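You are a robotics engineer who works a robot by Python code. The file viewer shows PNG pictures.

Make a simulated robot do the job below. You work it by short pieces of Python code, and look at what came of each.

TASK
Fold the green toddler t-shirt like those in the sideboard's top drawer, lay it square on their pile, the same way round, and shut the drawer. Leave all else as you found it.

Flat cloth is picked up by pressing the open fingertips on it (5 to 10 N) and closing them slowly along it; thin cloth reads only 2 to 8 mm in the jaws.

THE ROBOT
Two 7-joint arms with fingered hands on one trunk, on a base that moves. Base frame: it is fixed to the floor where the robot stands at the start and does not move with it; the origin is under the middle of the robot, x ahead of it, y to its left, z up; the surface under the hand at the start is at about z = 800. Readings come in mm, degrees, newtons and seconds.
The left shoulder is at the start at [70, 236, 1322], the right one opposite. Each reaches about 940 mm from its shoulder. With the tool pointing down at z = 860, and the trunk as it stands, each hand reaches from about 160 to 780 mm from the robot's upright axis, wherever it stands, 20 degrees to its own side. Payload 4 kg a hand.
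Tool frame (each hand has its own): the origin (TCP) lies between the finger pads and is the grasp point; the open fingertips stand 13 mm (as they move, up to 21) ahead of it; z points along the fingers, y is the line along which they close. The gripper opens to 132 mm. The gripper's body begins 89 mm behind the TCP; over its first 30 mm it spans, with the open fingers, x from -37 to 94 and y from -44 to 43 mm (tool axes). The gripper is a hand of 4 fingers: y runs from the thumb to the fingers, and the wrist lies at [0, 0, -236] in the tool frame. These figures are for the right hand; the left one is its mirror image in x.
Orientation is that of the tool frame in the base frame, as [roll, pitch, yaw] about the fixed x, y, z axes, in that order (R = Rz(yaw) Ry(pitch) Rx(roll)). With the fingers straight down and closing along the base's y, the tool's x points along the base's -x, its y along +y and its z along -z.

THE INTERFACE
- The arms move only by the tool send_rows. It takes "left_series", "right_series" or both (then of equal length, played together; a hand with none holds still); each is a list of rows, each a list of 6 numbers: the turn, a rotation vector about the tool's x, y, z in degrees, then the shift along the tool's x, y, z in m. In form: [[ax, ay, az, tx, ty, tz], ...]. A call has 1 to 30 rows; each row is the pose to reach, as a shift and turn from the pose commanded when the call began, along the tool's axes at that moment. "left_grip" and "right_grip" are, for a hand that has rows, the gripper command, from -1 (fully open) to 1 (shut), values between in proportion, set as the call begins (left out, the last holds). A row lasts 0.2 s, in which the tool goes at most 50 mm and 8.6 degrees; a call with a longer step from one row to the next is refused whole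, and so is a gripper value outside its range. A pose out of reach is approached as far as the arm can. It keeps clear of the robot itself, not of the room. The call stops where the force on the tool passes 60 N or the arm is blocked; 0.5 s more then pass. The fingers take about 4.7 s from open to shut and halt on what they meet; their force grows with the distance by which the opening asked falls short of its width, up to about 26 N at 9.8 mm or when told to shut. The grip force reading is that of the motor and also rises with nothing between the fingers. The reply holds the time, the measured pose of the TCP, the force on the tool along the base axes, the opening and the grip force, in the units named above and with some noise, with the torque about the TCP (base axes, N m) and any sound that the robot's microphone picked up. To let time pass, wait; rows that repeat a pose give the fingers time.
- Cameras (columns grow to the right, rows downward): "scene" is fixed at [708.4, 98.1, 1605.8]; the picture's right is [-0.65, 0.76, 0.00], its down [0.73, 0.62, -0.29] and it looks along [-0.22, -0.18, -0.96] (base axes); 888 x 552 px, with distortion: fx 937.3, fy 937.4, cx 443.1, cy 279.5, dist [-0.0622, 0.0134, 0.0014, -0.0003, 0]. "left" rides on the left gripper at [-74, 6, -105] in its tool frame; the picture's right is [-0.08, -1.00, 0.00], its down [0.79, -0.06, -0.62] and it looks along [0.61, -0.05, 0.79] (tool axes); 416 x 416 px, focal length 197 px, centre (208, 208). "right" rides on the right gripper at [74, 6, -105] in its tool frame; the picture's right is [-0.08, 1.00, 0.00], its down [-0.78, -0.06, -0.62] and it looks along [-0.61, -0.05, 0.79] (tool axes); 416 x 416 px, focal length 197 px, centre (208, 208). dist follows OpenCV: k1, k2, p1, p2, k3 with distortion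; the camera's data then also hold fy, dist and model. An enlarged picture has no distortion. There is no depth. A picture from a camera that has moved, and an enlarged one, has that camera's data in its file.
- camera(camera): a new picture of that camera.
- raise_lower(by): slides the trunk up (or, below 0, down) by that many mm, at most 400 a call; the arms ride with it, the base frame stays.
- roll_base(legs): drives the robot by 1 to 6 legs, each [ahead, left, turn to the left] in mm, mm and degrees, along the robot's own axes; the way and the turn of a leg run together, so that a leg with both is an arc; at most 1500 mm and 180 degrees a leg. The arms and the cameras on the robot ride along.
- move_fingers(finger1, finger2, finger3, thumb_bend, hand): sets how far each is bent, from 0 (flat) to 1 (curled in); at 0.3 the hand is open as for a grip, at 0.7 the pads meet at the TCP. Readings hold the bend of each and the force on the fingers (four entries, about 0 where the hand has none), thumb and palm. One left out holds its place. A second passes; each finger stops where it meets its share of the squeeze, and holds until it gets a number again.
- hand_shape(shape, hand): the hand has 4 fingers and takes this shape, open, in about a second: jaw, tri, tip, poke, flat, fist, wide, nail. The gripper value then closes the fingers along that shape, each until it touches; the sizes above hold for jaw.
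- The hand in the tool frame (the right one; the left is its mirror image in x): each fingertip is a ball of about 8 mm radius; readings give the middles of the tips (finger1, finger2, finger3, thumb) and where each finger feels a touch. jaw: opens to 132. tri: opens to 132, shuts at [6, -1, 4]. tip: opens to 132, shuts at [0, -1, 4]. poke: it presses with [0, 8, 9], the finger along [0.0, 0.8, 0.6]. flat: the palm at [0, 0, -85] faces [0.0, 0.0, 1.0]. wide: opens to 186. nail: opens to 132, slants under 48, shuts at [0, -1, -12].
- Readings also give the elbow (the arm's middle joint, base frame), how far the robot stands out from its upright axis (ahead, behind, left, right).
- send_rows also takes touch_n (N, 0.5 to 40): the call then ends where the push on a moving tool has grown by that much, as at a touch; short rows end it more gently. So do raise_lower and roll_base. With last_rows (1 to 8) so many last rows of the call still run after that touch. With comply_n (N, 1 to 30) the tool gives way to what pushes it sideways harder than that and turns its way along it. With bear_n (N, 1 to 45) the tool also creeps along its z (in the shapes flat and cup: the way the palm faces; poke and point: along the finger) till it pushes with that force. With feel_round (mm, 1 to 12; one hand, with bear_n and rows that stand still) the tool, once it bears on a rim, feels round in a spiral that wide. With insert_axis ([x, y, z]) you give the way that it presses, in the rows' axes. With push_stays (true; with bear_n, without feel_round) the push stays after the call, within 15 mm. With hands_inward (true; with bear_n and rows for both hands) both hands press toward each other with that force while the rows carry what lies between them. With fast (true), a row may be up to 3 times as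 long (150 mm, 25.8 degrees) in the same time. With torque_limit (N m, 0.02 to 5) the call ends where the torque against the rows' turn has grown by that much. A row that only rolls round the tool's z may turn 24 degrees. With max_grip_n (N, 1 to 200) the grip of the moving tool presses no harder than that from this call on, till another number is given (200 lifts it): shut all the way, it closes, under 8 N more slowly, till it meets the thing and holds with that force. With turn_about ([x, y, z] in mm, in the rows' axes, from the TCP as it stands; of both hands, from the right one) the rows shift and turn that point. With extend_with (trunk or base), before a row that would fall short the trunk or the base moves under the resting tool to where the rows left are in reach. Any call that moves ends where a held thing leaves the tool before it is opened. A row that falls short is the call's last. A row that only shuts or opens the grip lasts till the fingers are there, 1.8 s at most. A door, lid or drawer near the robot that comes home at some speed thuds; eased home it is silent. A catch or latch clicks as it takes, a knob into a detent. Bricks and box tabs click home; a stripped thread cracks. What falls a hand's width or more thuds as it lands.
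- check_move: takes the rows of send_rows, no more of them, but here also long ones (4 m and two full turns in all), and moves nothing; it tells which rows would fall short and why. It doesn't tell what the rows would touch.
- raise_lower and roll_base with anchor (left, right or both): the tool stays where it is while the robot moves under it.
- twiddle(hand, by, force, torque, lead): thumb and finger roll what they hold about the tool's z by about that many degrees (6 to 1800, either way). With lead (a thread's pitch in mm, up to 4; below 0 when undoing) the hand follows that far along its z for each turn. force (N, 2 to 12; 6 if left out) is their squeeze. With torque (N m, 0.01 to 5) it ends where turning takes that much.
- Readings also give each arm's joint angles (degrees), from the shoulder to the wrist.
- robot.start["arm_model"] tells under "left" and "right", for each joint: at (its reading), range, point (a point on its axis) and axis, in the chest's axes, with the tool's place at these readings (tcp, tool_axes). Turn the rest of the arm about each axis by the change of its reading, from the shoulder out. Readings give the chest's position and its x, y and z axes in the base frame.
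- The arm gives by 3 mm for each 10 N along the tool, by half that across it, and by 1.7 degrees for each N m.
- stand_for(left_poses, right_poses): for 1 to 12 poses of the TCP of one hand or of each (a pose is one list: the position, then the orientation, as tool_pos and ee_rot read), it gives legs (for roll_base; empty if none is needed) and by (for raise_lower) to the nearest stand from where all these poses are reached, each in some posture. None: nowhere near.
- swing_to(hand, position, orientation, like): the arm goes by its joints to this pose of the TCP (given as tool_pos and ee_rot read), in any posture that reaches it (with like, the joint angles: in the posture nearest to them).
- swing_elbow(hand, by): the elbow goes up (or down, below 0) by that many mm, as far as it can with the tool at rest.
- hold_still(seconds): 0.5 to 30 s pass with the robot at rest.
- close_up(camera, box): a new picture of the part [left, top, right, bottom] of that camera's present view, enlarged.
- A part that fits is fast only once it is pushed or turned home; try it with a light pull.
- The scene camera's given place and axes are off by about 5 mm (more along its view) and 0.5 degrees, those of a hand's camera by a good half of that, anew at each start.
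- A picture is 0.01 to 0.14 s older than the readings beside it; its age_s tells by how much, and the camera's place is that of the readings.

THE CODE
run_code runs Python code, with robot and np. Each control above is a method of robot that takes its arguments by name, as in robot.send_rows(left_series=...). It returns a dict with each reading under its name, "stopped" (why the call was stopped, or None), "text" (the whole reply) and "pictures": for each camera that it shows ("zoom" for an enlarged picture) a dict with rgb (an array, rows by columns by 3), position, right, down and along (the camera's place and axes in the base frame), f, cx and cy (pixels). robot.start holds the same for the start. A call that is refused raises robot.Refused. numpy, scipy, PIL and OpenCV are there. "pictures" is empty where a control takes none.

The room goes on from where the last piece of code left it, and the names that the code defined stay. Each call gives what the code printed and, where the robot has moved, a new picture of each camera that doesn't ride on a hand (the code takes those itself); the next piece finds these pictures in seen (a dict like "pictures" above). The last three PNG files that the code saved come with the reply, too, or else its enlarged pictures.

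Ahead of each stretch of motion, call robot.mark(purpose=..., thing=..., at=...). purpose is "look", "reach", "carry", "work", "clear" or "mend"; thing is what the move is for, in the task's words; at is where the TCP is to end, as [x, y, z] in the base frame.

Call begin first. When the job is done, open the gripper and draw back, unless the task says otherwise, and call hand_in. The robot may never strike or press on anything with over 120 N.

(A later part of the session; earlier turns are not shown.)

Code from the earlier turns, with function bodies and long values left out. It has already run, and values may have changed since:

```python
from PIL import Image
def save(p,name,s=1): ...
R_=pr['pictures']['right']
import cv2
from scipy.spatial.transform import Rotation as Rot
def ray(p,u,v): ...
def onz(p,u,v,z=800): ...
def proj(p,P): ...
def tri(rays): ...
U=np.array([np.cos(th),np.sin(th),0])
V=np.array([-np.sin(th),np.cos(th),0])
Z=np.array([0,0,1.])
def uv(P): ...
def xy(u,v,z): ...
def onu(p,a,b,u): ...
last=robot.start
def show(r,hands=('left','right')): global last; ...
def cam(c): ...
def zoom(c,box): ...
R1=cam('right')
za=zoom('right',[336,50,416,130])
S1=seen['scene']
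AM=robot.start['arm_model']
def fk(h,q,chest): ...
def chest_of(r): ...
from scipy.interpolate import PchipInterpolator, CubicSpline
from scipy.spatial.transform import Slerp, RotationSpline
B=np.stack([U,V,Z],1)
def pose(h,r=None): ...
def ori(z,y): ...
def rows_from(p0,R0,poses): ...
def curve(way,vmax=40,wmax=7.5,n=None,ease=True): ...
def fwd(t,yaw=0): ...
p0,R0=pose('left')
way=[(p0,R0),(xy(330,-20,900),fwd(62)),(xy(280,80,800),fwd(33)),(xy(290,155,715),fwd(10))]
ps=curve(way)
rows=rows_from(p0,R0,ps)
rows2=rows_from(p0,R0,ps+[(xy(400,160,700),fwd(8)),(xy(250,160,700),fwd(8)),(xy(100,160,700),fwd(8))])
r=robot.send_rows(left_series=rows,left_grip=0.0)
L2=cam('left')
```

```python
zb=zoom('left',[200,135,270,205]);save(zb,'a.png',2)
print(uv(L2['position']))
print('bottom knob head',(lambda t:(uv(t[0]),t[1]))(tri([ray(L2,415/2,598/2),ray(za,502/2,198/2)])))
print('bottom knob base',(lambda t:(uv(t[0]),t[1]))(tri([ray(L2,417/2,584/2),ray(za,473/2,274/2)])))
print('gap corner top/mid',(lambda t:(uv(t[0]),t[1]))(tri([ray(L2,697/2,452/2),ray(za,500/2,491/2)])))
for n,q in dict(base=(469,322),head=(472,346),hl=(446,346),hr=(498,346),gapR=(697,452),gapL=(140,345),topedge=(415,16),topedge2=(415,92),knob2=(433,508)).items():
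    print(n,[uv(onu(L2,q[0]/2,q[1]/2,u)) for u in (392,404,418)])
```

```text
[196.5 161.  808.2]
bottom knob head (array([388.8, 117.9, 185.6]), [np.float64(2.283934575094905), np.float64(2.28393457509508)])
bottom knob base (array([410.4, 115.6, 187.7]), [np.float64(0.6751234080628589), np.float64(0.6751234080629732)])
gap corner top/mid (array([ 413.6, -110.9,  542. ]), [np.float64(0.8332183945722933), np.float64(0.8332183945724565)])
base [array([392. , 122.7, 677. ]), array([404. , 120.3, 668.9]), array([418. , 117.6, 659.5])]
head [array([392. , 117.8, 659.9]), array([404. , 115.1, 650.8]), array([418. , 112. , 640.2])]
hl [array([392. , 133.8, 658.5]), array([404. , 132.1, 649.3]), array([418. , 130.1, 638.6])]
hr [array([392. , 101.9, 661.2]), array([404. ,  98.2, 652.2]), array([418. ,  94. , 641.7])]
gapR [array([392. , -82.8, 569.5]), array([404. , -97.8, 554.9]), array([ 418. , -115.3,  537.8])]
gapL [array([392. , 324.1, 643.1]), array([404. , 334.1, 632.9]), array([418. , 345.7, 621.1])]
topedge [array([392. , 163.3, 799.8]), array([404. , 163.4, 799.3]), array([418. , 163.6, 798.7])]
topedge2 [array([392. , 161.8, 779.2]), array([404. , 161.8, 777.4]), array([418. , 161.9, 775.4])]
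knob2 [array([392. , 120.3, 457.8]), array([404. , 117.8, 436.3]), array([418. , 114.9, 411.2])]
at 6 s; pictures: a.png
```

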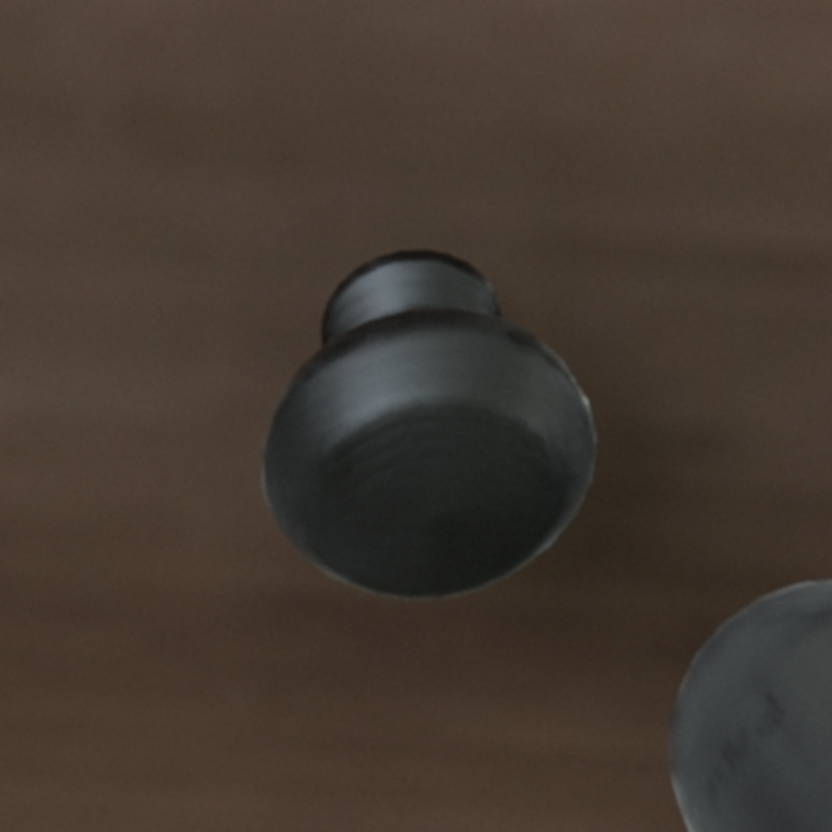

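```python
robot.mark(purpose='reach',thing="the top drawer's knob",at=list(xy(400,118,661)))
r=robot.raise_lower(by=-60);show(r)
p0,R0=pose('left')
ps=curve([(p0,R0),(xy(330,124,660),fwd(5)),(xy(365,118,662),fwd(4))],vmax=30)
r=robot.send_rows(left_series=rows_from(p0,R0,ps));show(r,['left'])
L3=cam('left');save(L3,'l.png',2)
P,T=pose('left')
print(proj(L3,[xy(391,118,661),xy(414,118,661)])*2)
```

```text
t 7.8 stopped None base [-81.9, -329.2, 21.4] chest z 1261.8
left uvz [287.8 154.3 657.7] rot [ 179.3   80.2 -159.3] F(uvz) [-0.5  0.1  0. ] open 65.5 grip 0.2 q [-11.5   5.7  35.1  62.5 -38.7  23.9  78.8] elb [-171.7   11.3  920. ]
right uvz [ 368.9 -552.6  944.4] rot [-179.7   -0.5 -158.7] F(uvz) [0. 0. 0.] open 131.9 grip 0.1 q [ 110.1   38.8 -122.7   92.3  -70.1   14.8   51.5] elb [ 146.3 -709.4 1345.2]
t 9.3 stopped None base [-81.9, -329.2, 21.4] chest z 1261.8
left uvz [365.5 117.8 660.9] rot [ 178.2   85.7 -160.5] F(uvz) [-0.4  0.1  0.2] open 65.5 grip 0.0 q [ -0.4   6.3  29.6  49.5 -35.5  30.8  74. ] elb [-102.8   12.5  917.9]
[[418.4 352.8]
 [418.4 322.4]]
at 9 s; pictures: scene, l.png
```

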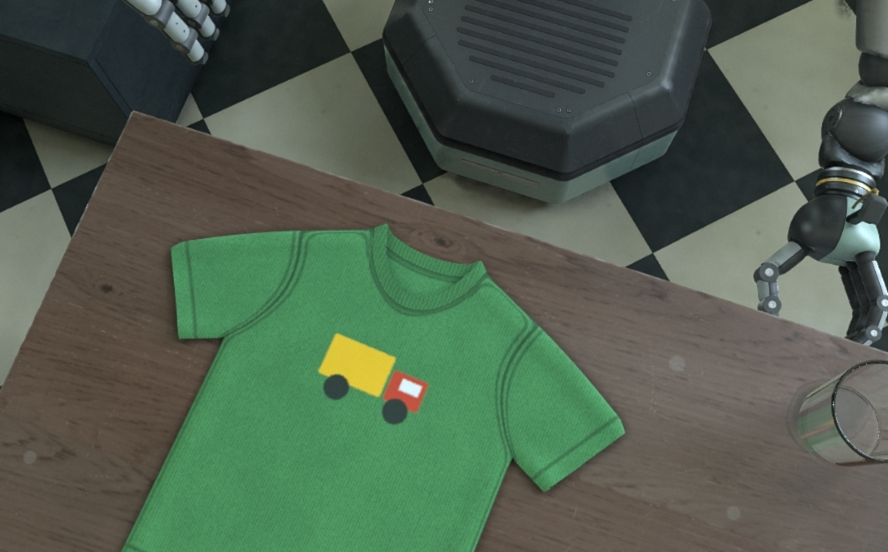

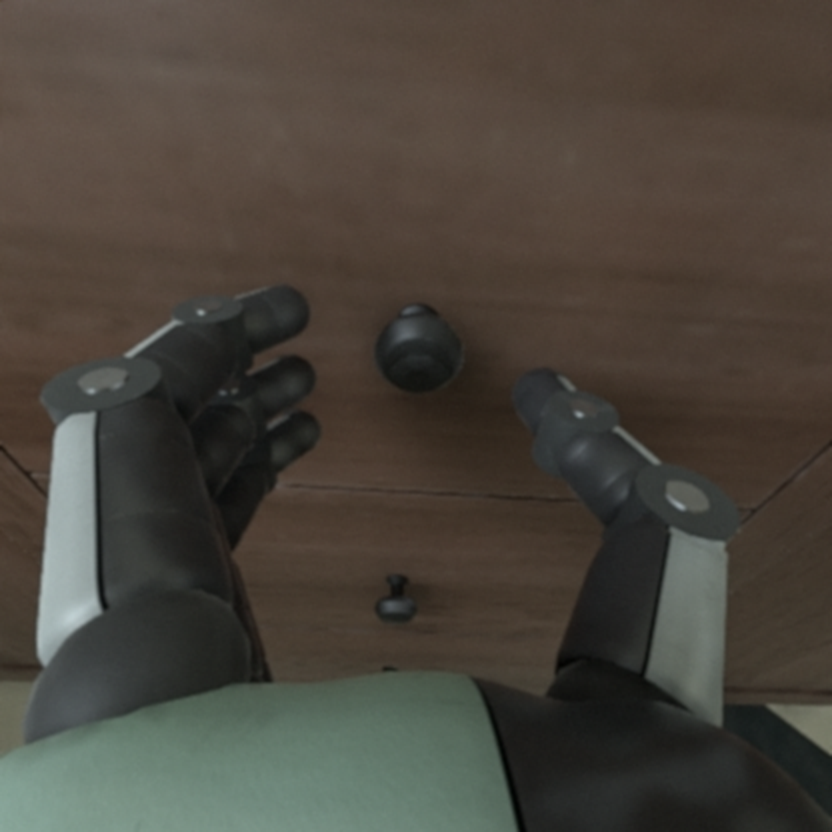

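```python
def go(h,ways,grip=None,vmax=40,n=None,ease=True,quiet=False,start=None,**kw):
    p0,R0=start or pose(h)
    ps=curve([(p0,R0)]+ways,vmax=vmax,n=n,ease=ease)
    a={h+'_series':rows_from(p0,R0,ps)}
    if grip is not None:a[h+'_grip']=grip
    r=robot.send_rows(**a,**kw)
    show(r,[h]);return r
r=go('left',[(xy(399,117.5,661.5),fwd(3.5))],n=5,touch_n=4)
r=robot.send_rows(left_series=[[0]*6]*3,left_grip=1.0);show(r,['left'])
print(r['left_fingertips'],r['left_finger forces'])
L4=cam('left');save(L4,'l.png',2)
```

```text
t 11.1 stopped None base [-81.9, -329.2, 21.4] chest z 1261.8
left uvz [399.2 118.2 661.2] rot [ 180.    86.8 -158.7] F(uvz) [-0.3 -0.1  0. ] open 65.5 grip 0.1 q [  5.9   8.8  26.7  40.6 -34.3  34.1  73.3] elb [-65.   25.6 926. ]
t 14.8 stopped None base [-81.8, -329.2, 21.4] chest z 1261.7
left uvz [403.1 113.7 660.8] rot [-175.7   86.7 -154.4] F(uvz) [ 9.5 -5.2  0.1] open 14.4 grip 25.8 q [  6.2   8.4  26.7  40.6 -34.1  33.9  73.2] elb [-63.1  22.7 925. ]
[[-23.6, -5.4, 0.1], [-0.3, 18.1, 5.0], [23.5, 6.4, 4.9], [1.0, -16.9, 2.1]] [0.0, 8.5, 11.6, 0.0, 20.5, 0.0]
at 15 s; pictures: scene, l.png
```

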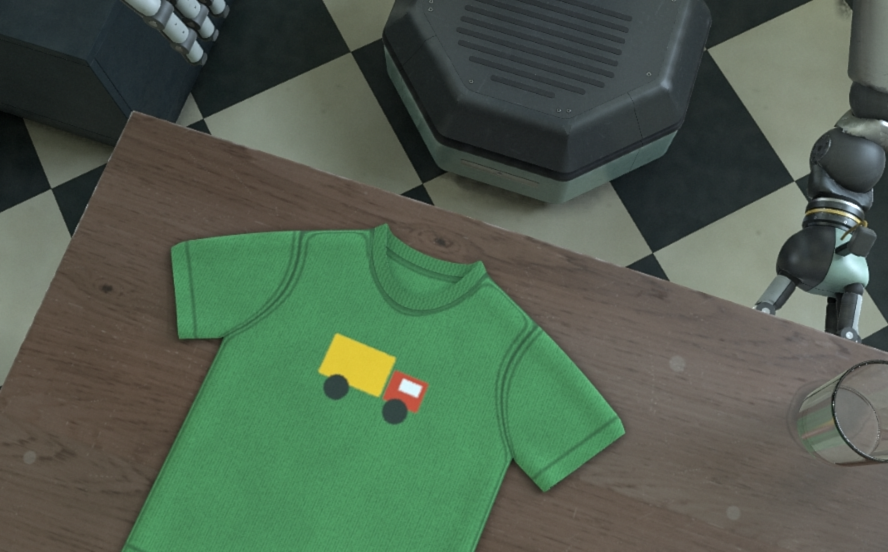

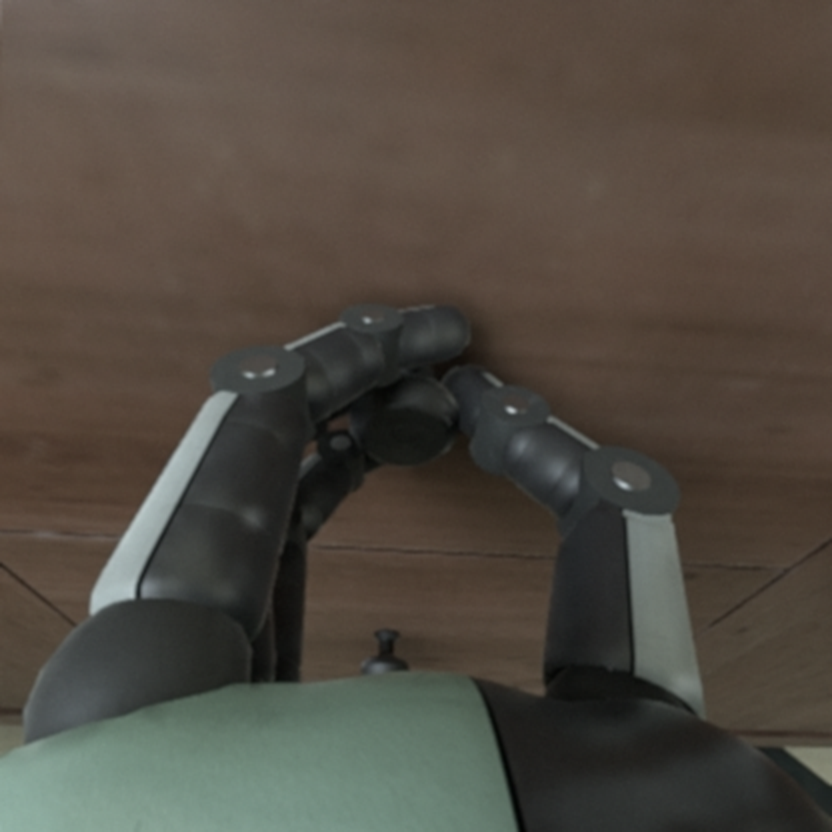

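```python
robot.mark(purpose='work',thing='the top drawer (open it)',at=list(xy(180,117,661)))
p0,R0=pose('left')
ss=[5,13,25,40,58,78,98,118,138,158,177,194,207,216,220]
r=robot.send_rows(left_series=rows_from(p0,R0,[(p0-U*s,R0) for s in ss]),comply_n=8)
show(r,['left']);print(r['text'][:200]);print(r['left_fingertips'],r['left_finger forces'])
L5=cam('left');save(L5,'l.png',2)
```

```text
t 18.1 stopped None base [-81.9, -329.2, 21.4] chest z 1261.7
left uvz [184.4 114.8 661.8] rot [-173.8   86.9 -152.2] F(uvz) [ 9.9 -3.9  0. ] open 13.4 grip 25.6 q [-22.9   1.2  35.5  65.7 -43.6  39.   74.1] elb [-239.3  -15.8  931.9]
clock: 18.1
left_tool_pos: [129.8, 174.2, 661.8]
left_ee_rot: [-173.8, 86.9, -152.2]
left_ft_force: [10.6, 0.0, 0.0]
left_wrist_torque: [0.1, 0.05, 0.0]
left_opening: 13.4
left_grip_force: 25.6
left_s
[[-23.6, -5.4, 0.1], [0.7, 19.3, 5.6], [22.7, 6.8, 4.3], [1.0, -16.9, 2.1]] [0.1, 11.1, 11.9, 0.0, 21.8, 0.0]
at 18 s; pictures: scene, l.png
```

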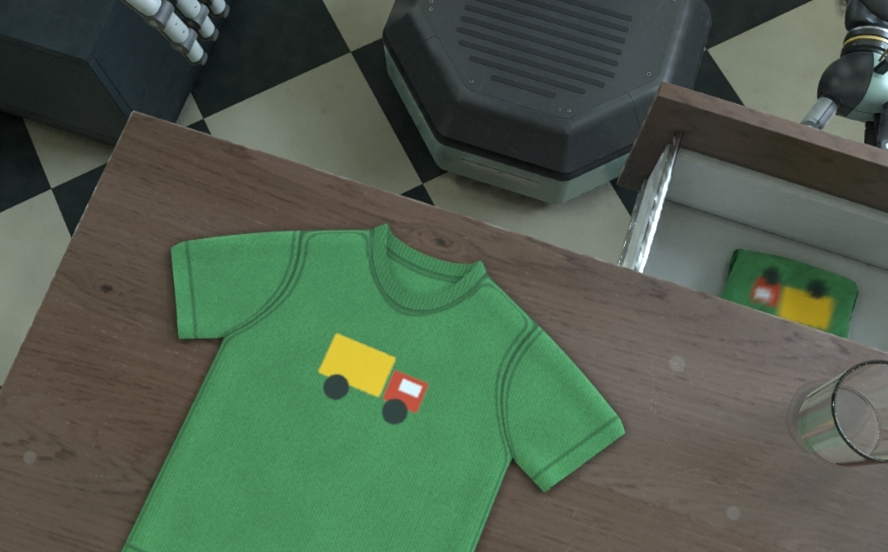

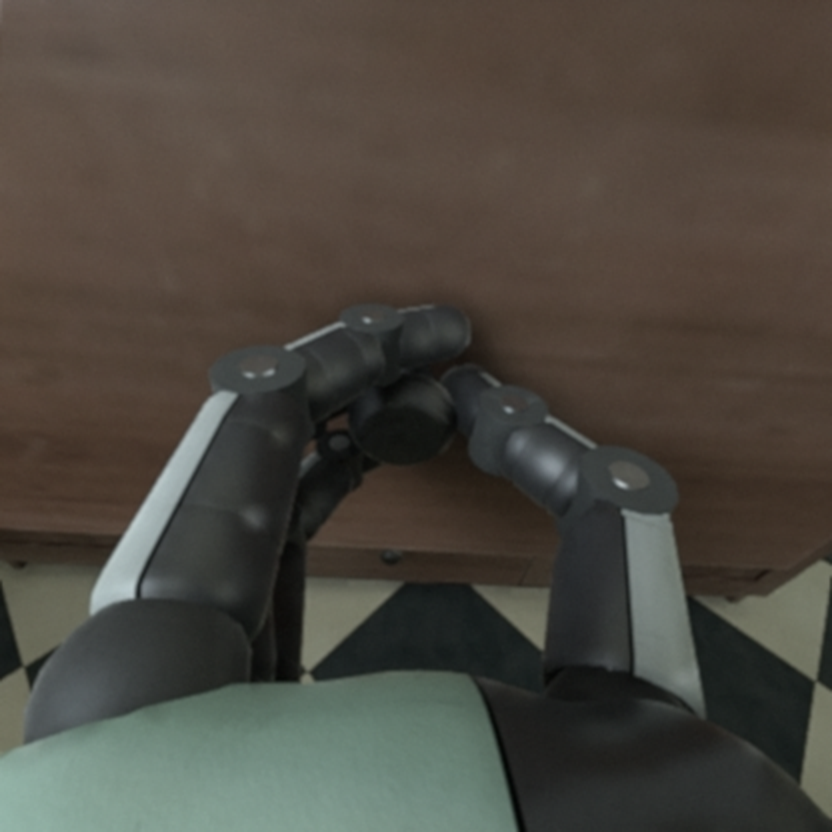

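```python
robot.mark(purpose='work',thing='the top drawer (open it)',at=list(xy(65,117,661)))
p0,R0=pose('left')
ss=np.arange(5,121,5)
r=robot.send_rows(left_series=rows_from(p0,R0,[(p0-U*s,R0) for s in ss]),comply_n=8,touch_n=7)
show(r,['left']);print(r['text'][:200]);print(r['left_fingertips'],r['left_finger forces'])
```

```text
t 22.6 stopped stopped in row 20 (left hand): the force on the tool changed by as much as was asked; the commanded pose now lies on the row's line, as far along as the tool got base [-82.2, -329.2, 21.5] chest z 1261.9
left uvz [ 94.9 114.6 662.1] rot [-173.2   87.1 -151.4] F(uvz) [ 3.5 -0.7 -0.2] open 13.1 grip 26.0 q [-31.6   1.3  35.9  66.1 -47.1  47.1  72.3] elb [-288.8  -15.9  953.1]
clock: 22.6
left_tool_pos: [46.6, 141.3, 662.1]
left_ee_rot: [-173.2, 87.1, -151.4]
left_ft_force: [3.5, 0.6, -0.2]
left_wrist_torque: [0.11, 0.0, 0.09]
left_opening: 13.1
left_grip_force: 26.0
left_s
[[-23.6, -5.4, 0.1], [0.7, 19.3, 5.6], [22.7, 6.8, 4.3], [0.5, -15.6, 1.6]] [0.0, 16.9, 12.1, 0.1, 20.1, 0.1]
at 23 s; pictures: scene
```

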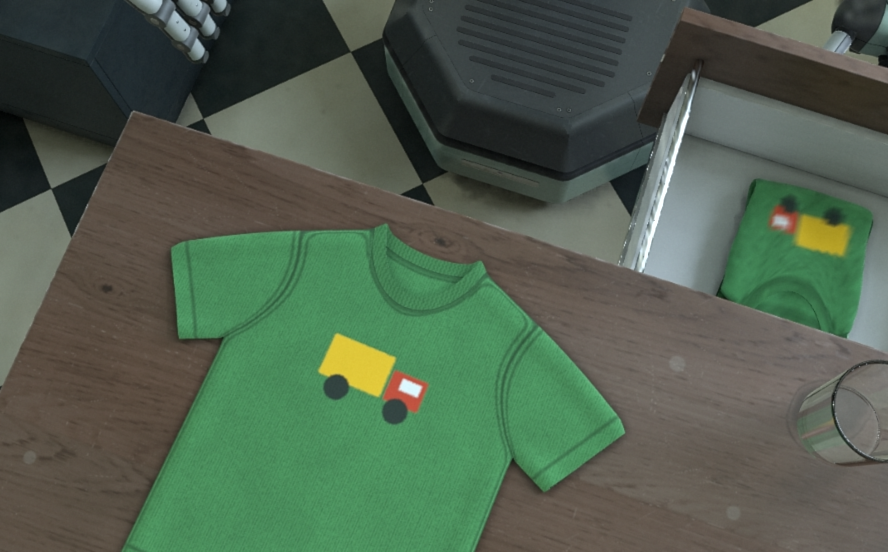

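```python
S2=seen['scene']
zp=zoom('scene',[690,160,888,350]);save(zp,'a.png',1.5)
print(zp['rgb'].shape,{k:v for k,v in zp.items() if k!='rgb'})
for z in (570,590,610):
    print(z,[uv(onz(S2,*q,z)) for q in [(753,180),(873,212),(719,294),(848,337)]])
print('truck on table',[uv(onz(S2,*q,803)) for q in [(336,333),(396,357),(381,397),(318,372),(336,387),(395,411),(429,383)]])
for z in (570,590,610):
    print(z,[uv(onz(S2,*q,z)) for q in [(851,226),(800,213),(794,245),(845,258),(833,216),(789,203),(770,228)]])
```

```text
(549, 888, 3) {'position': array([ 708.4,   98.1, 1605.8]), 'right': array([-0.6,  0.8,  0. ]), 'down': array([ 0.7,  0.6, -0.3]), 'along': array([-0.2, -0.2, -1. ]), 'f': 2670.4, 'cx': -430.5, 'cy': 346.6, 'age_s': 0.092}
570 [array([164.9,  45.6, 570. ]), array([157.4, 192.8, 570. ]), array([316.7,  40.5, 570. ]), array([318.3, 194.7, 570. ])]
590 [array([175.1,  41.5, 590. ]), array([167.8, 185.8, 590. ]), array([324.1,  36.5, 590. ]), array([325.6, 187.7, 590. ])]
610 [array([185.3,  37.4, 610. ]), array([178.2, 178.9, 610. ]), array([331.4,  32.5, 610. ]), array([332.9, 180.8, 610. ])]
truck on table [array([ 545.4, -317.6,  803. ]), array([ 548.7, -260.4,  803. ]), array([ 585.9, -260.9,  803. ]), array([ 583.1, -320.2,  803. ]), array([ 590.3, -300.7,  803. ]), array([ 593.5, -245.4,  803. ]), array([ 561.1, -225.7,  803. ])]
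570 [array([183.8, 170.8, 570. ]), array([187.8, 108.9, 570. ]), array([229.6, 110.7, 570. ]), array([225.6, 172. , 570. ]), array([178.4, 147.6, 570. ]), array([179.6,  93.5, 570. ]), array([218.1,  78.8, 570. ])]
590 [array([193.7, 164.3, 590. ]), array([197.6, 103.6, 590. ]), array([238.6, 105.4, 590. ]), array([234.7, 165.4, 590. ]), array([188.4, 141.5, 590. ]), array([189.5,  88.5, 590. ]), array([227.3,  74.1, 590. ])]
610 [array([203.5, 157.8, 610. ]), array([207.4,  98.2, 610. ]), array([247.6, 100. , 610. ]), array([243.8, 158.9, 610. ]), array([198.4, 135.4, 610. ]), array([199.5,  83.5, 610. ]), array([236.6,  69.3, 610. ])]
at 23 s; pictures: a.png
```

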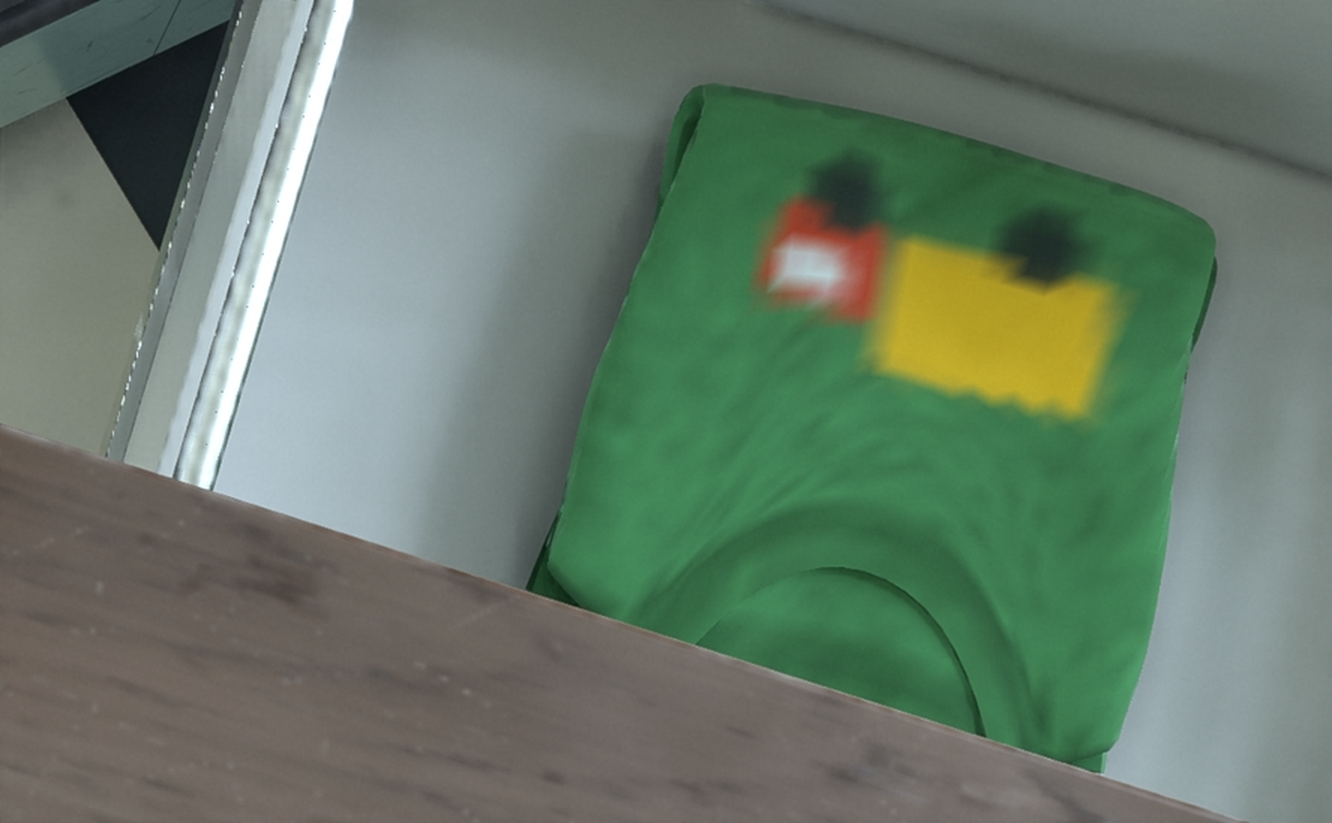

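```python
from PIL import ImageDraw
def ortho(p,z,ur,vr,s=2.0,grid=50,name=None,marks=()):
    "top view as the robot sees it: up = +u, left = +v"
    us=np.arange(ur[1],ur[0],-1/s);vs=np.arange(vr[1],vr[0],-1/s)
    uu,vv=np.meshgrid(us,vs,indexing='ij')
    P=uu.reshape(-1,1)*U+vv.reshape(-1,1)*V+z*Z
    q=proj(p,P).astype(np.float32)
    q[(P-np.array(p['position']))@np.array(p['along'])<=1]=-10
    im=cv2.remap(np.asarray(p['rgb']).astype(np.uint8),q[:,0].reshape(uu.shape),q[:,1].reshape(uu.shape),cv2.INTER_CUBIC)
    I=Image.fromarray(im);D=ImageDraw.Draw(I,'RGBA')
    if grid:
        for u in range(int(np.ceil(ur[0]/grid))*grid,int(ur[1]),grid):
            y=(ur[1]-u)*s;D.line([(0,y),(I.width,y)],fill=(255,255,255,60));D.text((2,y+1),str(u),fill=(255,255,0,255))
        for v in range(int(np.ceil(vr[0]/grid))*grid,int(vr[1]),grid):
            x=(vr[1]-v)*s;D.line([(x,0),(x,I.height)],fill=(255,255,255,60));D.text((x+2,2),str(v),fill=(255,255,0,255))
    for u,v in marks:
        x=(vr[1]-v)*s;y=(ur[1]-u)*s;D.ellipse([x-3,y-3,x+3,y+3],outline=(255,0,255,255),width=2)
    if name:I.save(name)
    return I
ortho(S2,803,(390,830),(-590,20),name='a.png')
ortho(R_,803,(390,830),(-590,20),name='b.png')
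ortho(zp,590,(130,380),(-20,230),s=3.5,name='c.png')
```

```text
at 23 s; pictures: a.png, b.png, c.png
```

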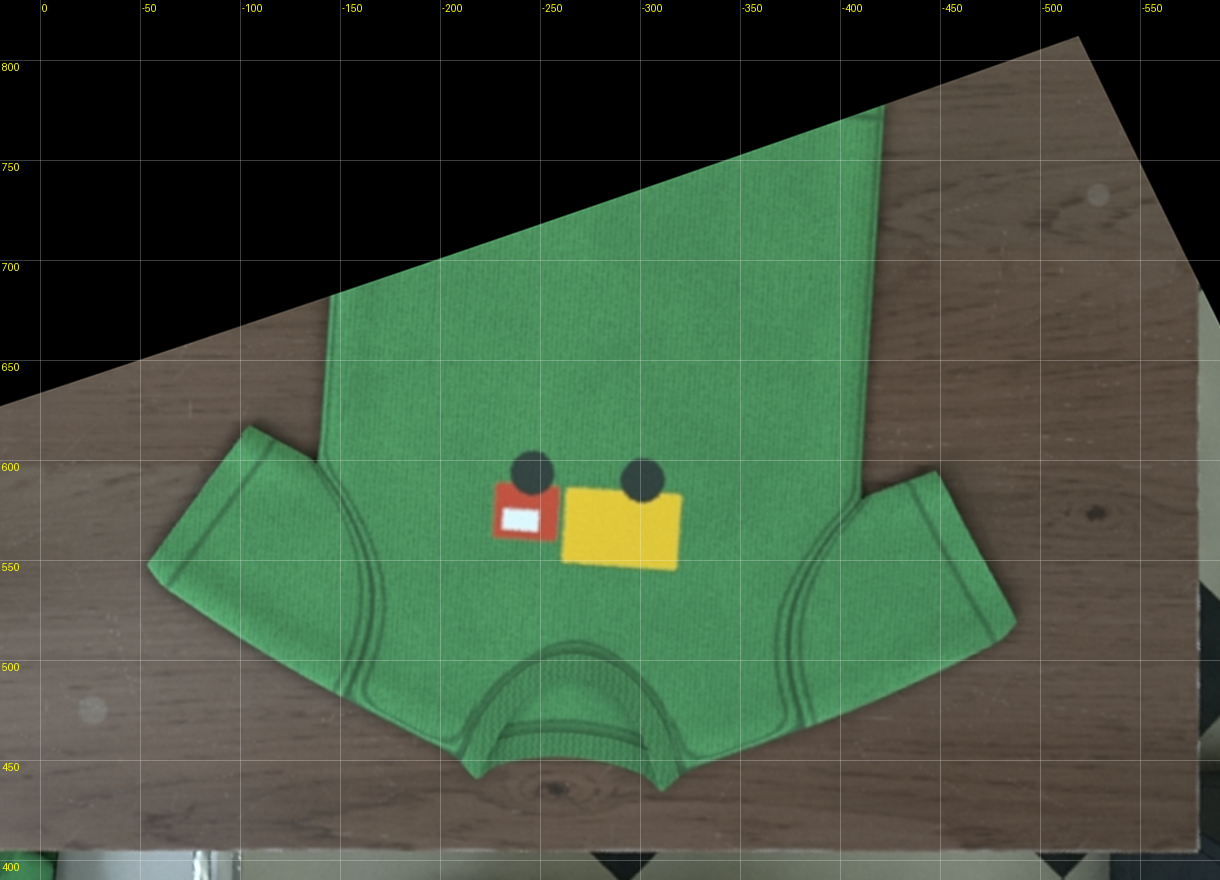

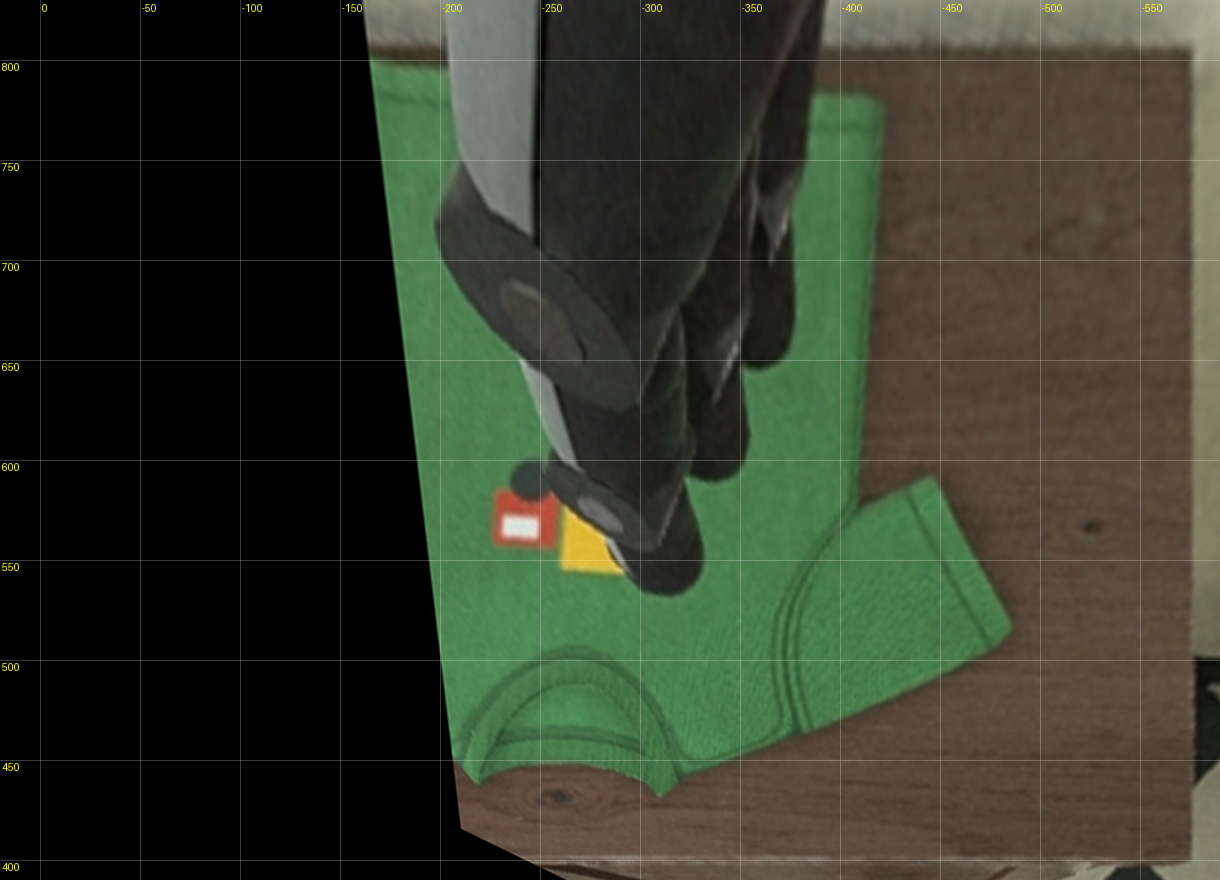

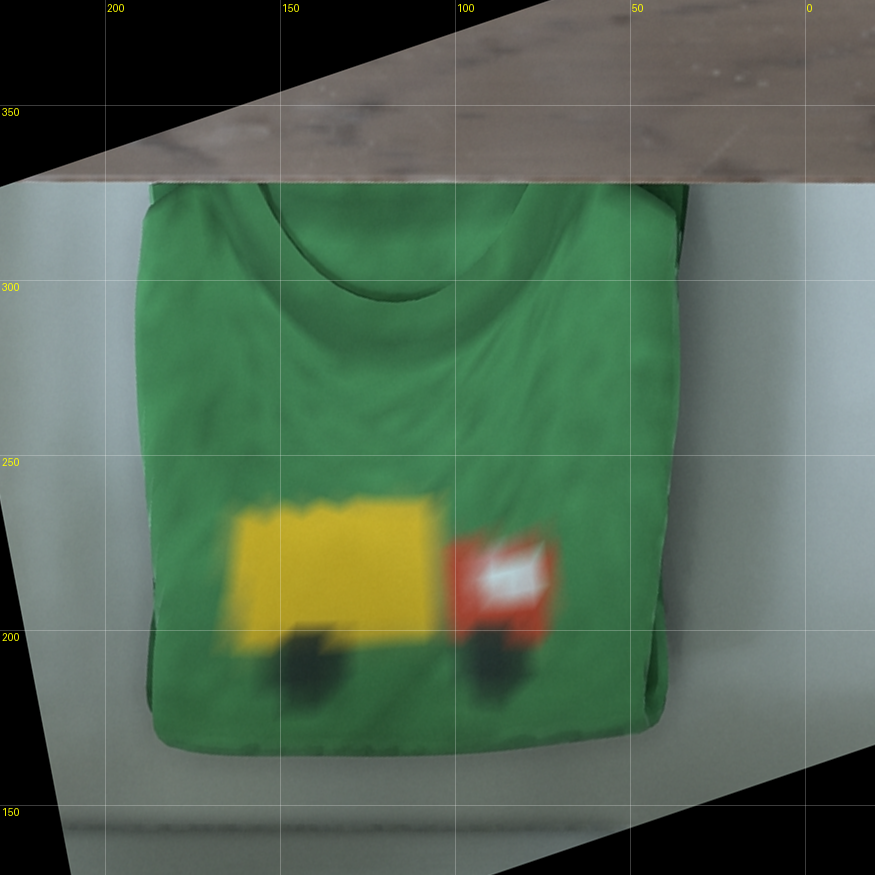

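```python
print('wall base',[uv(onz(R1,a/2,b/2,0)) for a,b in [(385,335),(200,345),(10,360)]])
print('back edge',[uv(onz(R1,a/2,b/2,800)) for a,b in [(421,569),(560,566),(830,555)]])
p0,R0=pose('left')
way=[(p0,R0),(xy(48,112,668),fwd(6)),(xy(35,80,760),fwd(30)),(xy(80,20,845),fwd(58)),(xy(240,-70,855),fwd(90))]
ps=curve(way);print(len(ps))
c=robot.check_move(left_series=rows_from(p0,R0,ps));print(c['text'])
if c['text'].startswith('every row'):
    robot.mark(purpose='clear',thing="the top drawer's knob",at=list(xy(48,112,668)))
    r=robot.send_rows(left_series=[[0]*6],left_grip=0.15);show(r,['left'])
    if r['left_opening']>45:
        robot.mark(purpose='reach',thing='the green t-shirt',at=list(xy(240,-70,855)))
        r=go('left',way[1:])
        L6=cam('left');save(L6,'l.png',2)
```

```text
wall base [array([ 827.7, -689.9,    0. ]), array([  818.6, -1273.8,     0. ]), array([  825.3, -1912.3,     0. ])]
back edge [array([ 808.4, -579.3,  800. ]), array([ 813.5, -384.9,  800. ]), array([810.3, -28.1, 800. ])]
15
left hand would fall short: row 8, 9, 10, 11, 12, 13, 14, 15 (row 8: joint 4 at its end (1 is at the shoulder); short by 4.0 mm and 1.0 degrees; another posture of the arm reaches the last pose; with extend_with the robot looks for a place from which the rows are in reach)
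left fingertips at the last pose, as now bent (base frame): [[271.0, 24.0, 856.0], [241.0, 39.0, 850.0], [224.0, 20.0, 850.0], [253.0, 6.0, 853.0]]
at 23 s; pictures: scene
```

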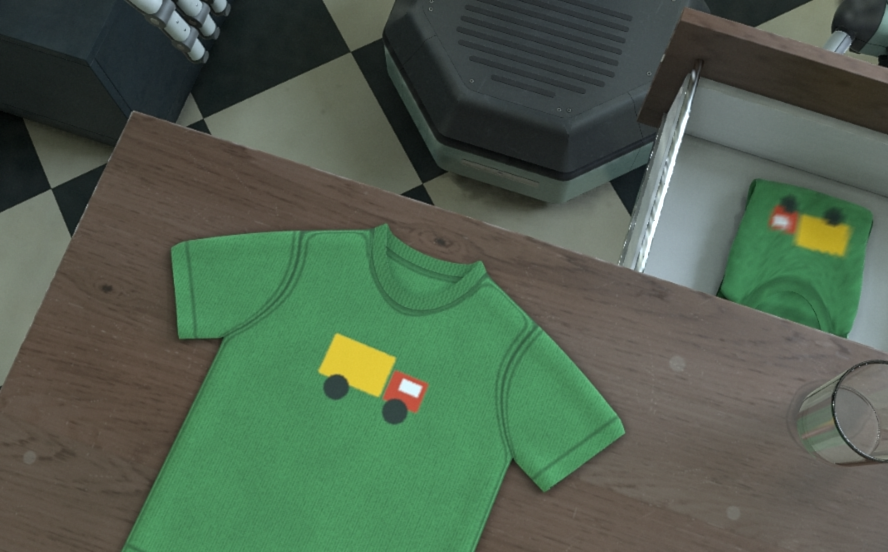

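```python
def ik(h,p,R,q0,chest,it=60,w_mid=0.0):
    q=np.array(q0,float);rg=np.array(AM[h]['range'])
    for _ in range(it):
        P,T,pts,ax=fk(h,q,chest)
        e=np.r_[(p-P)/300,Rot.from_matrix(R@T.T).as_rotvec()]
        J=np.r_[np.cross(ax,P-pts).T/300,ax.T]
        Ji=J.T@np.linalg.inv(J@J.T+1e-4*np.eye(6))
        x=(q-rg.mean(1))/(rg[:,1]-rg[:,0])*2
        dq=Ji@e+(np.eye(7)-Ji@J)@(-w_mid*x**5)
        q=np.clip(q+np.degrees(np.clip(dq,-.2,.2)),rg[:,0],rg[:,1])
    P,T,pts,ax=fk(h,q,chest)
    return q,np.linalg.norm(p-P),np.degrees(Rot.from_matrix(R@T.T).magnitude()),pts
def trace(h,ps,q=None,chest=None,every=1,w_mid=0.05):
    q=q if q is not None else last[h+'_joint angles'];chest=chest or chest_of(last)
    for i,(p,R) in enumerate(ps):
        q,e,a,pts=ik(h,p,R,q,chest,30,w_mid)
        if i%every==0 or i==len(ps)-1:print(i+1,uv(p),q,round(e,1),round(a,1),'elb',uv(pts[3]),'d',round(np.linalg.norm(pts[5]-pts[1])))
    return q
trace('left',ps)
for way in ([(p0,R0),(xy(48,114,668),fwd(4)),(xy(40,120,770),fwd(12)),(xy(110,100,840),fwd(25)),(xy(220,20,850),fwd(52)),(xy(270,-70,850),fwd(80))],
            [(p0,R0),(xy(48,114,668),fwd(4)),(xy(40,120,770),fwd(12)),(xy(120,100,835),fwd(25)),(xy(250,20,840),fwd(52)),(xy(300,-70,840),fwd(80))]):
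    ps=curve(way);print(len(ps));trace('left',ps,every=2)
    print(robot.check_move(left_series=rows_from(p0,R0,ps))['text'])
```

```text
1 [ 77.6 114.9 662.7] [-33.6   1.1  35.7  67.5 -46.5  47.   72.9] 0.0 0.0 elb [-301.5  -15.7  958.8] d 604
2 [ 49.4 113.3 667. ] [-37.6  -0.   36.4  70.8 -46.8  46.3  73.7] 0.0 0.0 elb [-322.7  -21.8  971.2] d 594
3 [ 44.  102.5 683. ] [-42.5  -6.   39.5  84.5 -45.3  33.9  78.5] 0.0 0.0 elb [-347.5  -57.   989. ] d 551
4 [ 40.2  93.1 714. ] [-48.4 -11.1  40.4 100.2 -43.1  20.9  85.3] 0.0 0.0 elb [-372.6  -87.1 1014.8] d 490
5 [ 36.7  84.2 747.5] [-54.  -14.   40.1 114.1 -41.7   8.9  92. ] 0.0 0.0 elb [-393.1 -104.6 1041.1] d 429
6 [ 34.7  73.9 774.3] [-57.9 -15.3  39.5 125.3 -41.6  -2.9  98. ] 0.0 0.0 elb [-406.3 -112.7 1060.4] d 375
7 [ 41.8  59.1 802.1] [-59.7 -15.1  38.3 135.9 -42.8 -16.6 105. ] 0.0 0.0 elb [-412.4 -111.8 1068.7] d 320
8 [ 56.  42. 827.] [-58.1 -11.4  36.4 144.  -46.4 -32.5 115.3] 6.3 0.7 elb [-409.8  -90.7 1058.5] d 277
9 [ 73.9  25.1 842.8] [-52.   -1.   33.5 144.  -57.1 -49.2 136. ] 51.0 6.4 elb [-388.3  -29.2 1026.8] d 276
10 [ 94.1   9.5 847.5] [-36.9  35.2  18.7 144.  -83.  -56.8 172. ] 47.0 21.3 elb [-273.7  168.  1021.4] d 274
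11 [120.9  -8.  850.6] [-32.9 -13.3   9.9 144.    3.5 -93.3  70. ] 30.5 4.0 elb [-289.1 -115.   960.3] d 278
12 [153.9 -27.1 852.9] [ -21.5    1.4    0.8  141.8    5.5 -106.5   84.9] 0.0 0.0 elb [-228.3  -31.5  927.3] d 290
13 [192.3 -47.3 854.4] [  -8.5    5.1   -5.2  132.7    7.6 -115.    89.6] 7.3 1.8 elb [-150.7  -12.6  915. ] d 341
14 [224.3 -62.7 854.9] [   0.7    4.5   -7.8  124.3    7.9 -115.    91.2] 30.6 7.4 elb [-95.1 -17.4 916. ] d 385
15 [240. -70. 855.] [   4.8    3.6   -8.3  119.9    7.5 -115.    91.9] 38.9 9.4 elb [-70.6 -23.3 919.1] d 408
16
1 [ 77.4 114.  662.7] [-33.4   1.3  35.3  66.7 -46.6  48.   72.5] 0.0 0.0 elb [-300.2  -14.2  958.2] d 606
3 [ 43.3 116.3 690.3] [-40.8  -2.7  39.2  78.5 -47.3  42.3  76.6] 0.0 0.0 elb [-339.5  -36.6  982.4] d 570
5 [ 40.8 120.1 776.1] [-49.4 -11.5  46.6 105.5 -47.7  25.7  89.9] 0.0 0.0 elb [-378.5  -87.  1020.7] d 465
7 [ 96.  105.  835.1] [-50.2 -12.9  45.5 127.  -44.9   1.5 103.8] 0.0 0.0 elb [-380.4  -96.1 1024.6] d 366
9 [158.7  72.  846.4] [-43.7  -4.9  35.8 137.  -42.7 -29.8 115. ] 0.0 0.0 elb [-352.4  -51.9  992.8] d 314
11 [215.8  24.3 850. ] [-25.1  10.4  22.8 137.4 -61.3 -61.3 147. ] 0.0 0.0 elb [-248.3   34.2  942.2] d 309
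13 [250.4 -19.7 850. ] [ -6.  -21.5  25.  131.2 -42.9 -95.7 100.4] 0.0 0.0 elb [-136.5 -155.6  933. ] d 345
15 [268.1 -61.6 850. ] [  -0.4   -4.4    1.4  122.7  -11.6 -110.2   98.6] 0.0 0.0 elb [-101.5  -66.2  915.6] d 393
16 [270. -70. 850.] [   1.7   -0.6   -3.7  120.8   -3.1 -112.7   96.5] 0.0 0.0 elb [-89.1 -46.3 916. ] d 403
left hand would fall short: row 12, 13, 14, 15, 16 (row 12: joint 5, 7 at its end (1 is at the shoulder); short by 13.0 mm and 3.0 degrees; another posture of the arm reaches the last pose; with extend_with the robot looks for a place from which the rows are in reach)
left fingertips at the last pose, as now bent (base frame): [[299.0, 35.0, 855.0], [270.0, 50.0, 845.0], [253.0, 31.0, 841.0], [282.0, 17.0, 848.0]]
16
1 [ 77.  114.  662.7] [-33.5   1.3  35.3  66.7 -46.6  48.1  72.5] 0.0 0.0 elb [-300.4  -14.2  958.3] d 606
3 [ 43.  116.4 692.7] [-41.1  -3.   39.5  79.3 -47.4  41.8  76.9] 0.0 0.0 elb [-340.9  -38.5  983.5] d 567
5 [ 41.7 120.1 778.6] [-49.5 -11.7  46.8 106.5 -47.7  24.9  90.5] 0.0 0.0 elb [-379.   -88.3 1021.5] d 461
7 [106.2 104.8 831.9] [-49.  -12.   44.4 126.6 -43.9  -0.2 103.8] 0.0 0.0 elb [-375.9  -91.2 1018.9] d 368
9 [177.   71.1 838.3] [-41.1  -3.5  33.3 134.6 -40.2 -31.5 113.5] 0.0 0.0 elb [-339.3  -44.4  982.3] d 327
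11 [243.2  25.8 840. ] [-21.1   5.6  22.6 132.6 -56.  -62.8 136.2] 0.0 0.0 elb [-227.5    5.7  930.1] d 335
13 [281.  -17.4 840. ] [ -4.1 -14.9  20.5 125.5 -37.6 -93.6 102.5] 0.0 0.0 elb [-125.4 -119.1  922.4] d 375
15 [298.5 -61.2 840. ] [   3.6   -3.9    1.6  116.5  -12.  -107.8   99.2] 0.0 0.0 elb [-77.6 -63.3 918.3] d 424
16 [300. -70. 840.] [   5.5   -1.1   -3.   114.5   -3.9 -110.2   96.7] 0.0 0.0 elb [-66.  -48.9 919.6] d 435
left hand would fall short: row 12, 13, 14, 15, 16 (row 12: joint 5, 7 at its end (1 is at the shoulder); short by 6.0 mm and 2.0 degrees; another posture of the arm reaches the last pose; with extend_with the robot looks for a place from which the rows are in reach)
left fingertips at the last pose, as now bent (base frame): [[327.0, 46.0, 845.0], [298.0, 61.0, 835.0], [281.0, 42.0, 831.0], [310.0, 28.0, 838.0]]
at 23 s; pictures: scene
```

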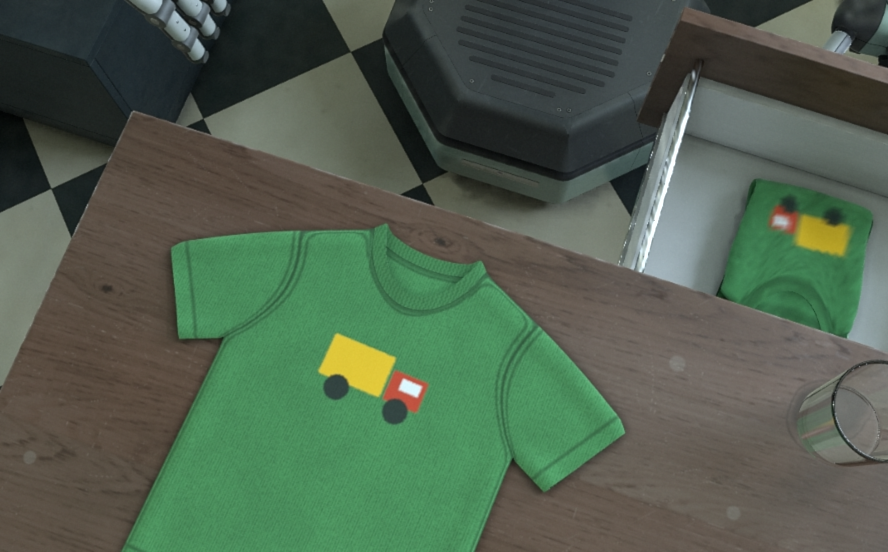

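```python
def margin(h,q):
    rg=np.array(AM[h]['range']);return np.minimum(q-rg[:,0],rg[:,1]-q)
def sols(h,p,R,chest,N=60,seed=0):
    rng=np.random.default_rng(seed);rg=np.array(AM[h]['range']);out=[]
    for _ in range(N):
        q,e,a,pts=ik(h,p,R,rng.uniform(rg[:,0],rg[:,1])*0.8+0.2*rg.mean(1),chest,50)
        if e<1 and a<0.5: out.append((q,margin(h,q).min(),uv(pts[3])))
    return sorted(out,key=lambda o:-o[1])
ch=chest_of(last)
for s in sols('left',xy(250,-70,870),fwd(90),ch)[:10]:print(s)
qA=trace('left',curve([(p0,R0),(xy(48,114,668),fwd(4)),(xy(45,130,780),fwd(12)),(xy(90,140,860),fwd(20))]),every=20)
qB=sols('left',xy(250,-70,870),fwd(90),ch)[0][0]
for t in np.linspace(0,1,11):
    P,T,pts,_=fk('left',qA*(1-t)+qB*t,ch);print(round(t,1),uv(P),np.round(uv(T[:,2]),2).tolist(),uv(pts[3]))
```

```text
(array([ 110.4,   35.3, -133.8,  116.5,  -54.8,    1.8, -104.6]), np.float64(13.228541671427394), array([ 154.4,  141.7, 1345.3]))
(array([  90.3,   44. , -105.6,  114.3,  -75.9,   -6. , -110.5]), np.float64(8.055977187799087), array([ 139.9,  179.1, 1255.3]))
(array([  83.3,   44.9,  -96.3,  113.5,  -81.9,   -8.6, -111.7]), np.float64(2.144046475881595), array([ 134.8,  182.7, 1227.9]))
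(array([ 118.4,   27.1, -147. ,  117.6,  -41.6,    5.2, -100.4]), np.float64(0.0), array([ 159.9,  102.8, 1390.2]))
(array([  80.7,   45.1,  -92.8,  113.2,  -84. ,   -9.6, -112.1]), np.float64(0.0), array([ 132.9,  183.2, 1217.8]))
(array([  80.7,   45.1,  -92.8,  113.2,  -84. ,   -9.6, -112.1]), np.float64(0.0), array([ 132.9,  183.2, 1217.8]))
(array([  80.6,   45.1,  -92.6,  113.2,  -84. ,   -9.7, -112.2]), np.float64(0.0), array([ 132.7,  183.2, 1217.3]))
(array([  80.7,   45.1,  -92.8,  113.2,  -84. ,   -9.6, -112.1]), np.float64(0.0), array([ 132.8,  183.2, 1217.8]))
(array([ 118.4,   27.1, -147. ,  117.6,  -41.6,    5.2, -100.4]), np.float64(0.0), array([ 159.9,  102.7, 1390.3]))
1 [ 78.8 113.9 662.6] [-33.3   1.3  35.3  66.7 -46.5  48.   72.6] 0.0 0.0 elb [-299.4  -14.3  957.8] d 607
9 [ 90. 140. 860.] [-47.5 -11.3  53.9 126.1 -50.7   5.7 108. ] 0.0 0.0 elb [-373.   -83.7 1014.6] d 368
0.0 [ 90. 140. 860.] [0.94, 0.0, -0.34] [-373.   -83.7 1014.6]
0.1 [241.4  -4.5 932.6] [0.95, -0.32, -0.03] [-291.2  -62.9  953.1]
0.2 [ 310.1 -158.3 1048.4] [0.76, -0.6, 0.24] [-196.9  -43.9  919.6]
0.3 [ 292.7 -301.2 1151.5] [0.44, -0.82, 0.37] [-100.1  -25.9  915.1]
0.4 [ 217.9 -414.1 1198.6] [0.08, -0.95, 0.3] [ -9.1  -7.7 937. ]
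0.5 [ 131.4 -481.5 1174.4] [-0.21, -0.98, 0.07] [ 69.2  11.6 981.5]
0.6 [  75.3 -494.1 1093.5] [-0.37, -0.9, -0.25] [ 130.2   33.  1043.2]
0.7 [  72.1 -450.1  991. ] [-0.37, -0.73, -0.57] [ 170.5   56.9 1116.6]
0.8 [ 118.  -355.4  905.7] [-0.27, -0.5, -0.82] [ 188.1   83.4 1195.8]
0.9 [ 188.3 -222.9  863.7] [-0.13, -0.25, -0.96] [ 182.4  111.9 1274.3]
1.0 [250. -70. 870.] [-0.0, -0.0, -1.0] [ 154.4  141.7 1345.3]
at 23 s; pictures: none, as the robot has not moved
```

```python
def down(yaw,tilt=0,tiltdir=0):
    "tool down; y axis at angle yaw (deg) from +U toward +V; tips tilted by tilt toward azimuth tiltdir"
    a=np.radians(yaw);R=ori([0,0,-1],[np.cos(a),np.sin(a),0])
    d=np.radians(tiltdir);dirv=np.cos(d)*U+np.sin(d)*V
    ax=np.cross(-Z,dirv)
    return Rot.from_rotvec(ax*np.radians(tilt)).as_matrix()@R
for yaw in (-90,-60,-30):
    S=sols('left',xy(230,-30,880),down(yaw),ch,N=30);print(yaw,S[:2])
qB=sols('left',xy(230,-30,880),down(-80),ch)[0][0]
qA=trace('left',curve([(p0,R0),(xy(48,114,668),fwd(4)),(xy(40,130,780),fwd(10)),(xy(50,140,840),fwd(14))]),every=20)
for t in np.linspace(0,1,11):
    P,T,pts,_=fk('left',qA*(1-t)+qB*t,ch);print(round(t,1),uv(P),np.round(uv(T[:,2]),2).tolist(),np.round(uv(T[:,1]),2).tolist(),uv(pts[3]))
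```

```text
-90 [(array([-58. , 145.4,  30.2, 122.2, -43.5,   3.4,  75. ]), np.float64(1.601365793601019), array([ 133.3,  143.9, 1395.6])), (array([ 119.8,   37.4, -145.9,  122. ,  -47.6,    2.6,   73.8]), np.float64(1.1296966669944197), array([ 130.5,  156.5, 1382.2]))]
-60 [(array([  94.8,   51.3, -109.9,  119.7,  -74.5,   -5.2,   97.2]), np.float64(9.460463169206292), array([ 109.2,  212.2, 1271.7])), (array([-61.2, 141.6,  35.7, 121.9, -49.1,   2.2, 103.4]), np.float64(4.814551079781069), array([ 129.5,  161.2, 1376.7]))]
-30 [(array([  97.8,   50.6, -113.8,  119.9,  -72.1,   -4.4,  127.7]), np.float64(11.857348997835544), array([ 111.2,  209.6, 1282.7])), (array([ 119.3,   37.9, -145. ,  121.9,  -48.4,    2.4,  133.6]), np.float64(1.9516306056787585), array([ 129.9,  158.9, 1379.4]))]
1 [ 78.8 113.9 662.6] [-33.3   1.3  35.3  66.7 -46.5  47.9  72.6] 0.0 0.0 elb [-299.5  -14.3  957.8] d 607
8 [ 50. 140. 840.] [-50.1 -13.2  54.  117.5 -51.1  19.8  99.8] 0.0 0.0 elb [-382.7  -94.8 1026.8] d 410
0.0 [ 50. 140. 840.] [0.97, 0.0, -0.24] [0.0, 1.0, 0.0] [-382.7  -94.8 1026.8]
0.1 [195.4  15.6 890.7] [0.95, -0.32, 0.0] [0.32, 0.95, -0.03] [-315.8  -61.1  967. ]
0.2 [ 272.8 -116.9  974.7] [0.77, -0.61, 0.19] [0.6, 0.79, 0.1] [-235.6  -28.8  929.6]
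0.3 [ 282.3 -238.7 1049.8] [0.49, -0.84, 0.25] [0.77, 0.55, 0.32] [-150.1    2.5  916.5]
0.4 [ 246.2 -332.5 1085.6] [0.18, -0.97, 0.16] [0.79, 0.24, 0.56] [-67.2  33.2 927.2]
0.5 [ 196.9 -385.1 1073. ] [-0.06, -1.0, -0.06] [0.68, -0.09, 0.72] [  6.4  63.7 959. ]
0.6 [ 162.6 -389.6 1023. ] [-0.2, -0.91, -0.35] [0.5, -0.4, 0.77] [  65.4   94.3 1007.5]
0.7 [ 157.1 -346.5  959.5] [-0.22, -0.74, -0.63] [0.32, -0.67, 0.67] [ 106.   125.2 1067.2]
0.8 [ 177.4 -263.1  906.6] [-0.16, -0.51, -0.85] [0.19, -0.86, 0.48] [ 126.   156.1 1132. ]
0.9 [ 208.1 -152.2  879.5] [-0.07, -0.25, -0.97] [0.14, -0.96, 0.24] [ 125.2  186.6 1195.4]
1.0 [230. -30. 880.] [0.0, -0.0, -1.0] [0.17, -0.98, -0.0] [ 105.4  215.8 1250.8]
at 23 s; pictures: none, as the robot has not moved
```

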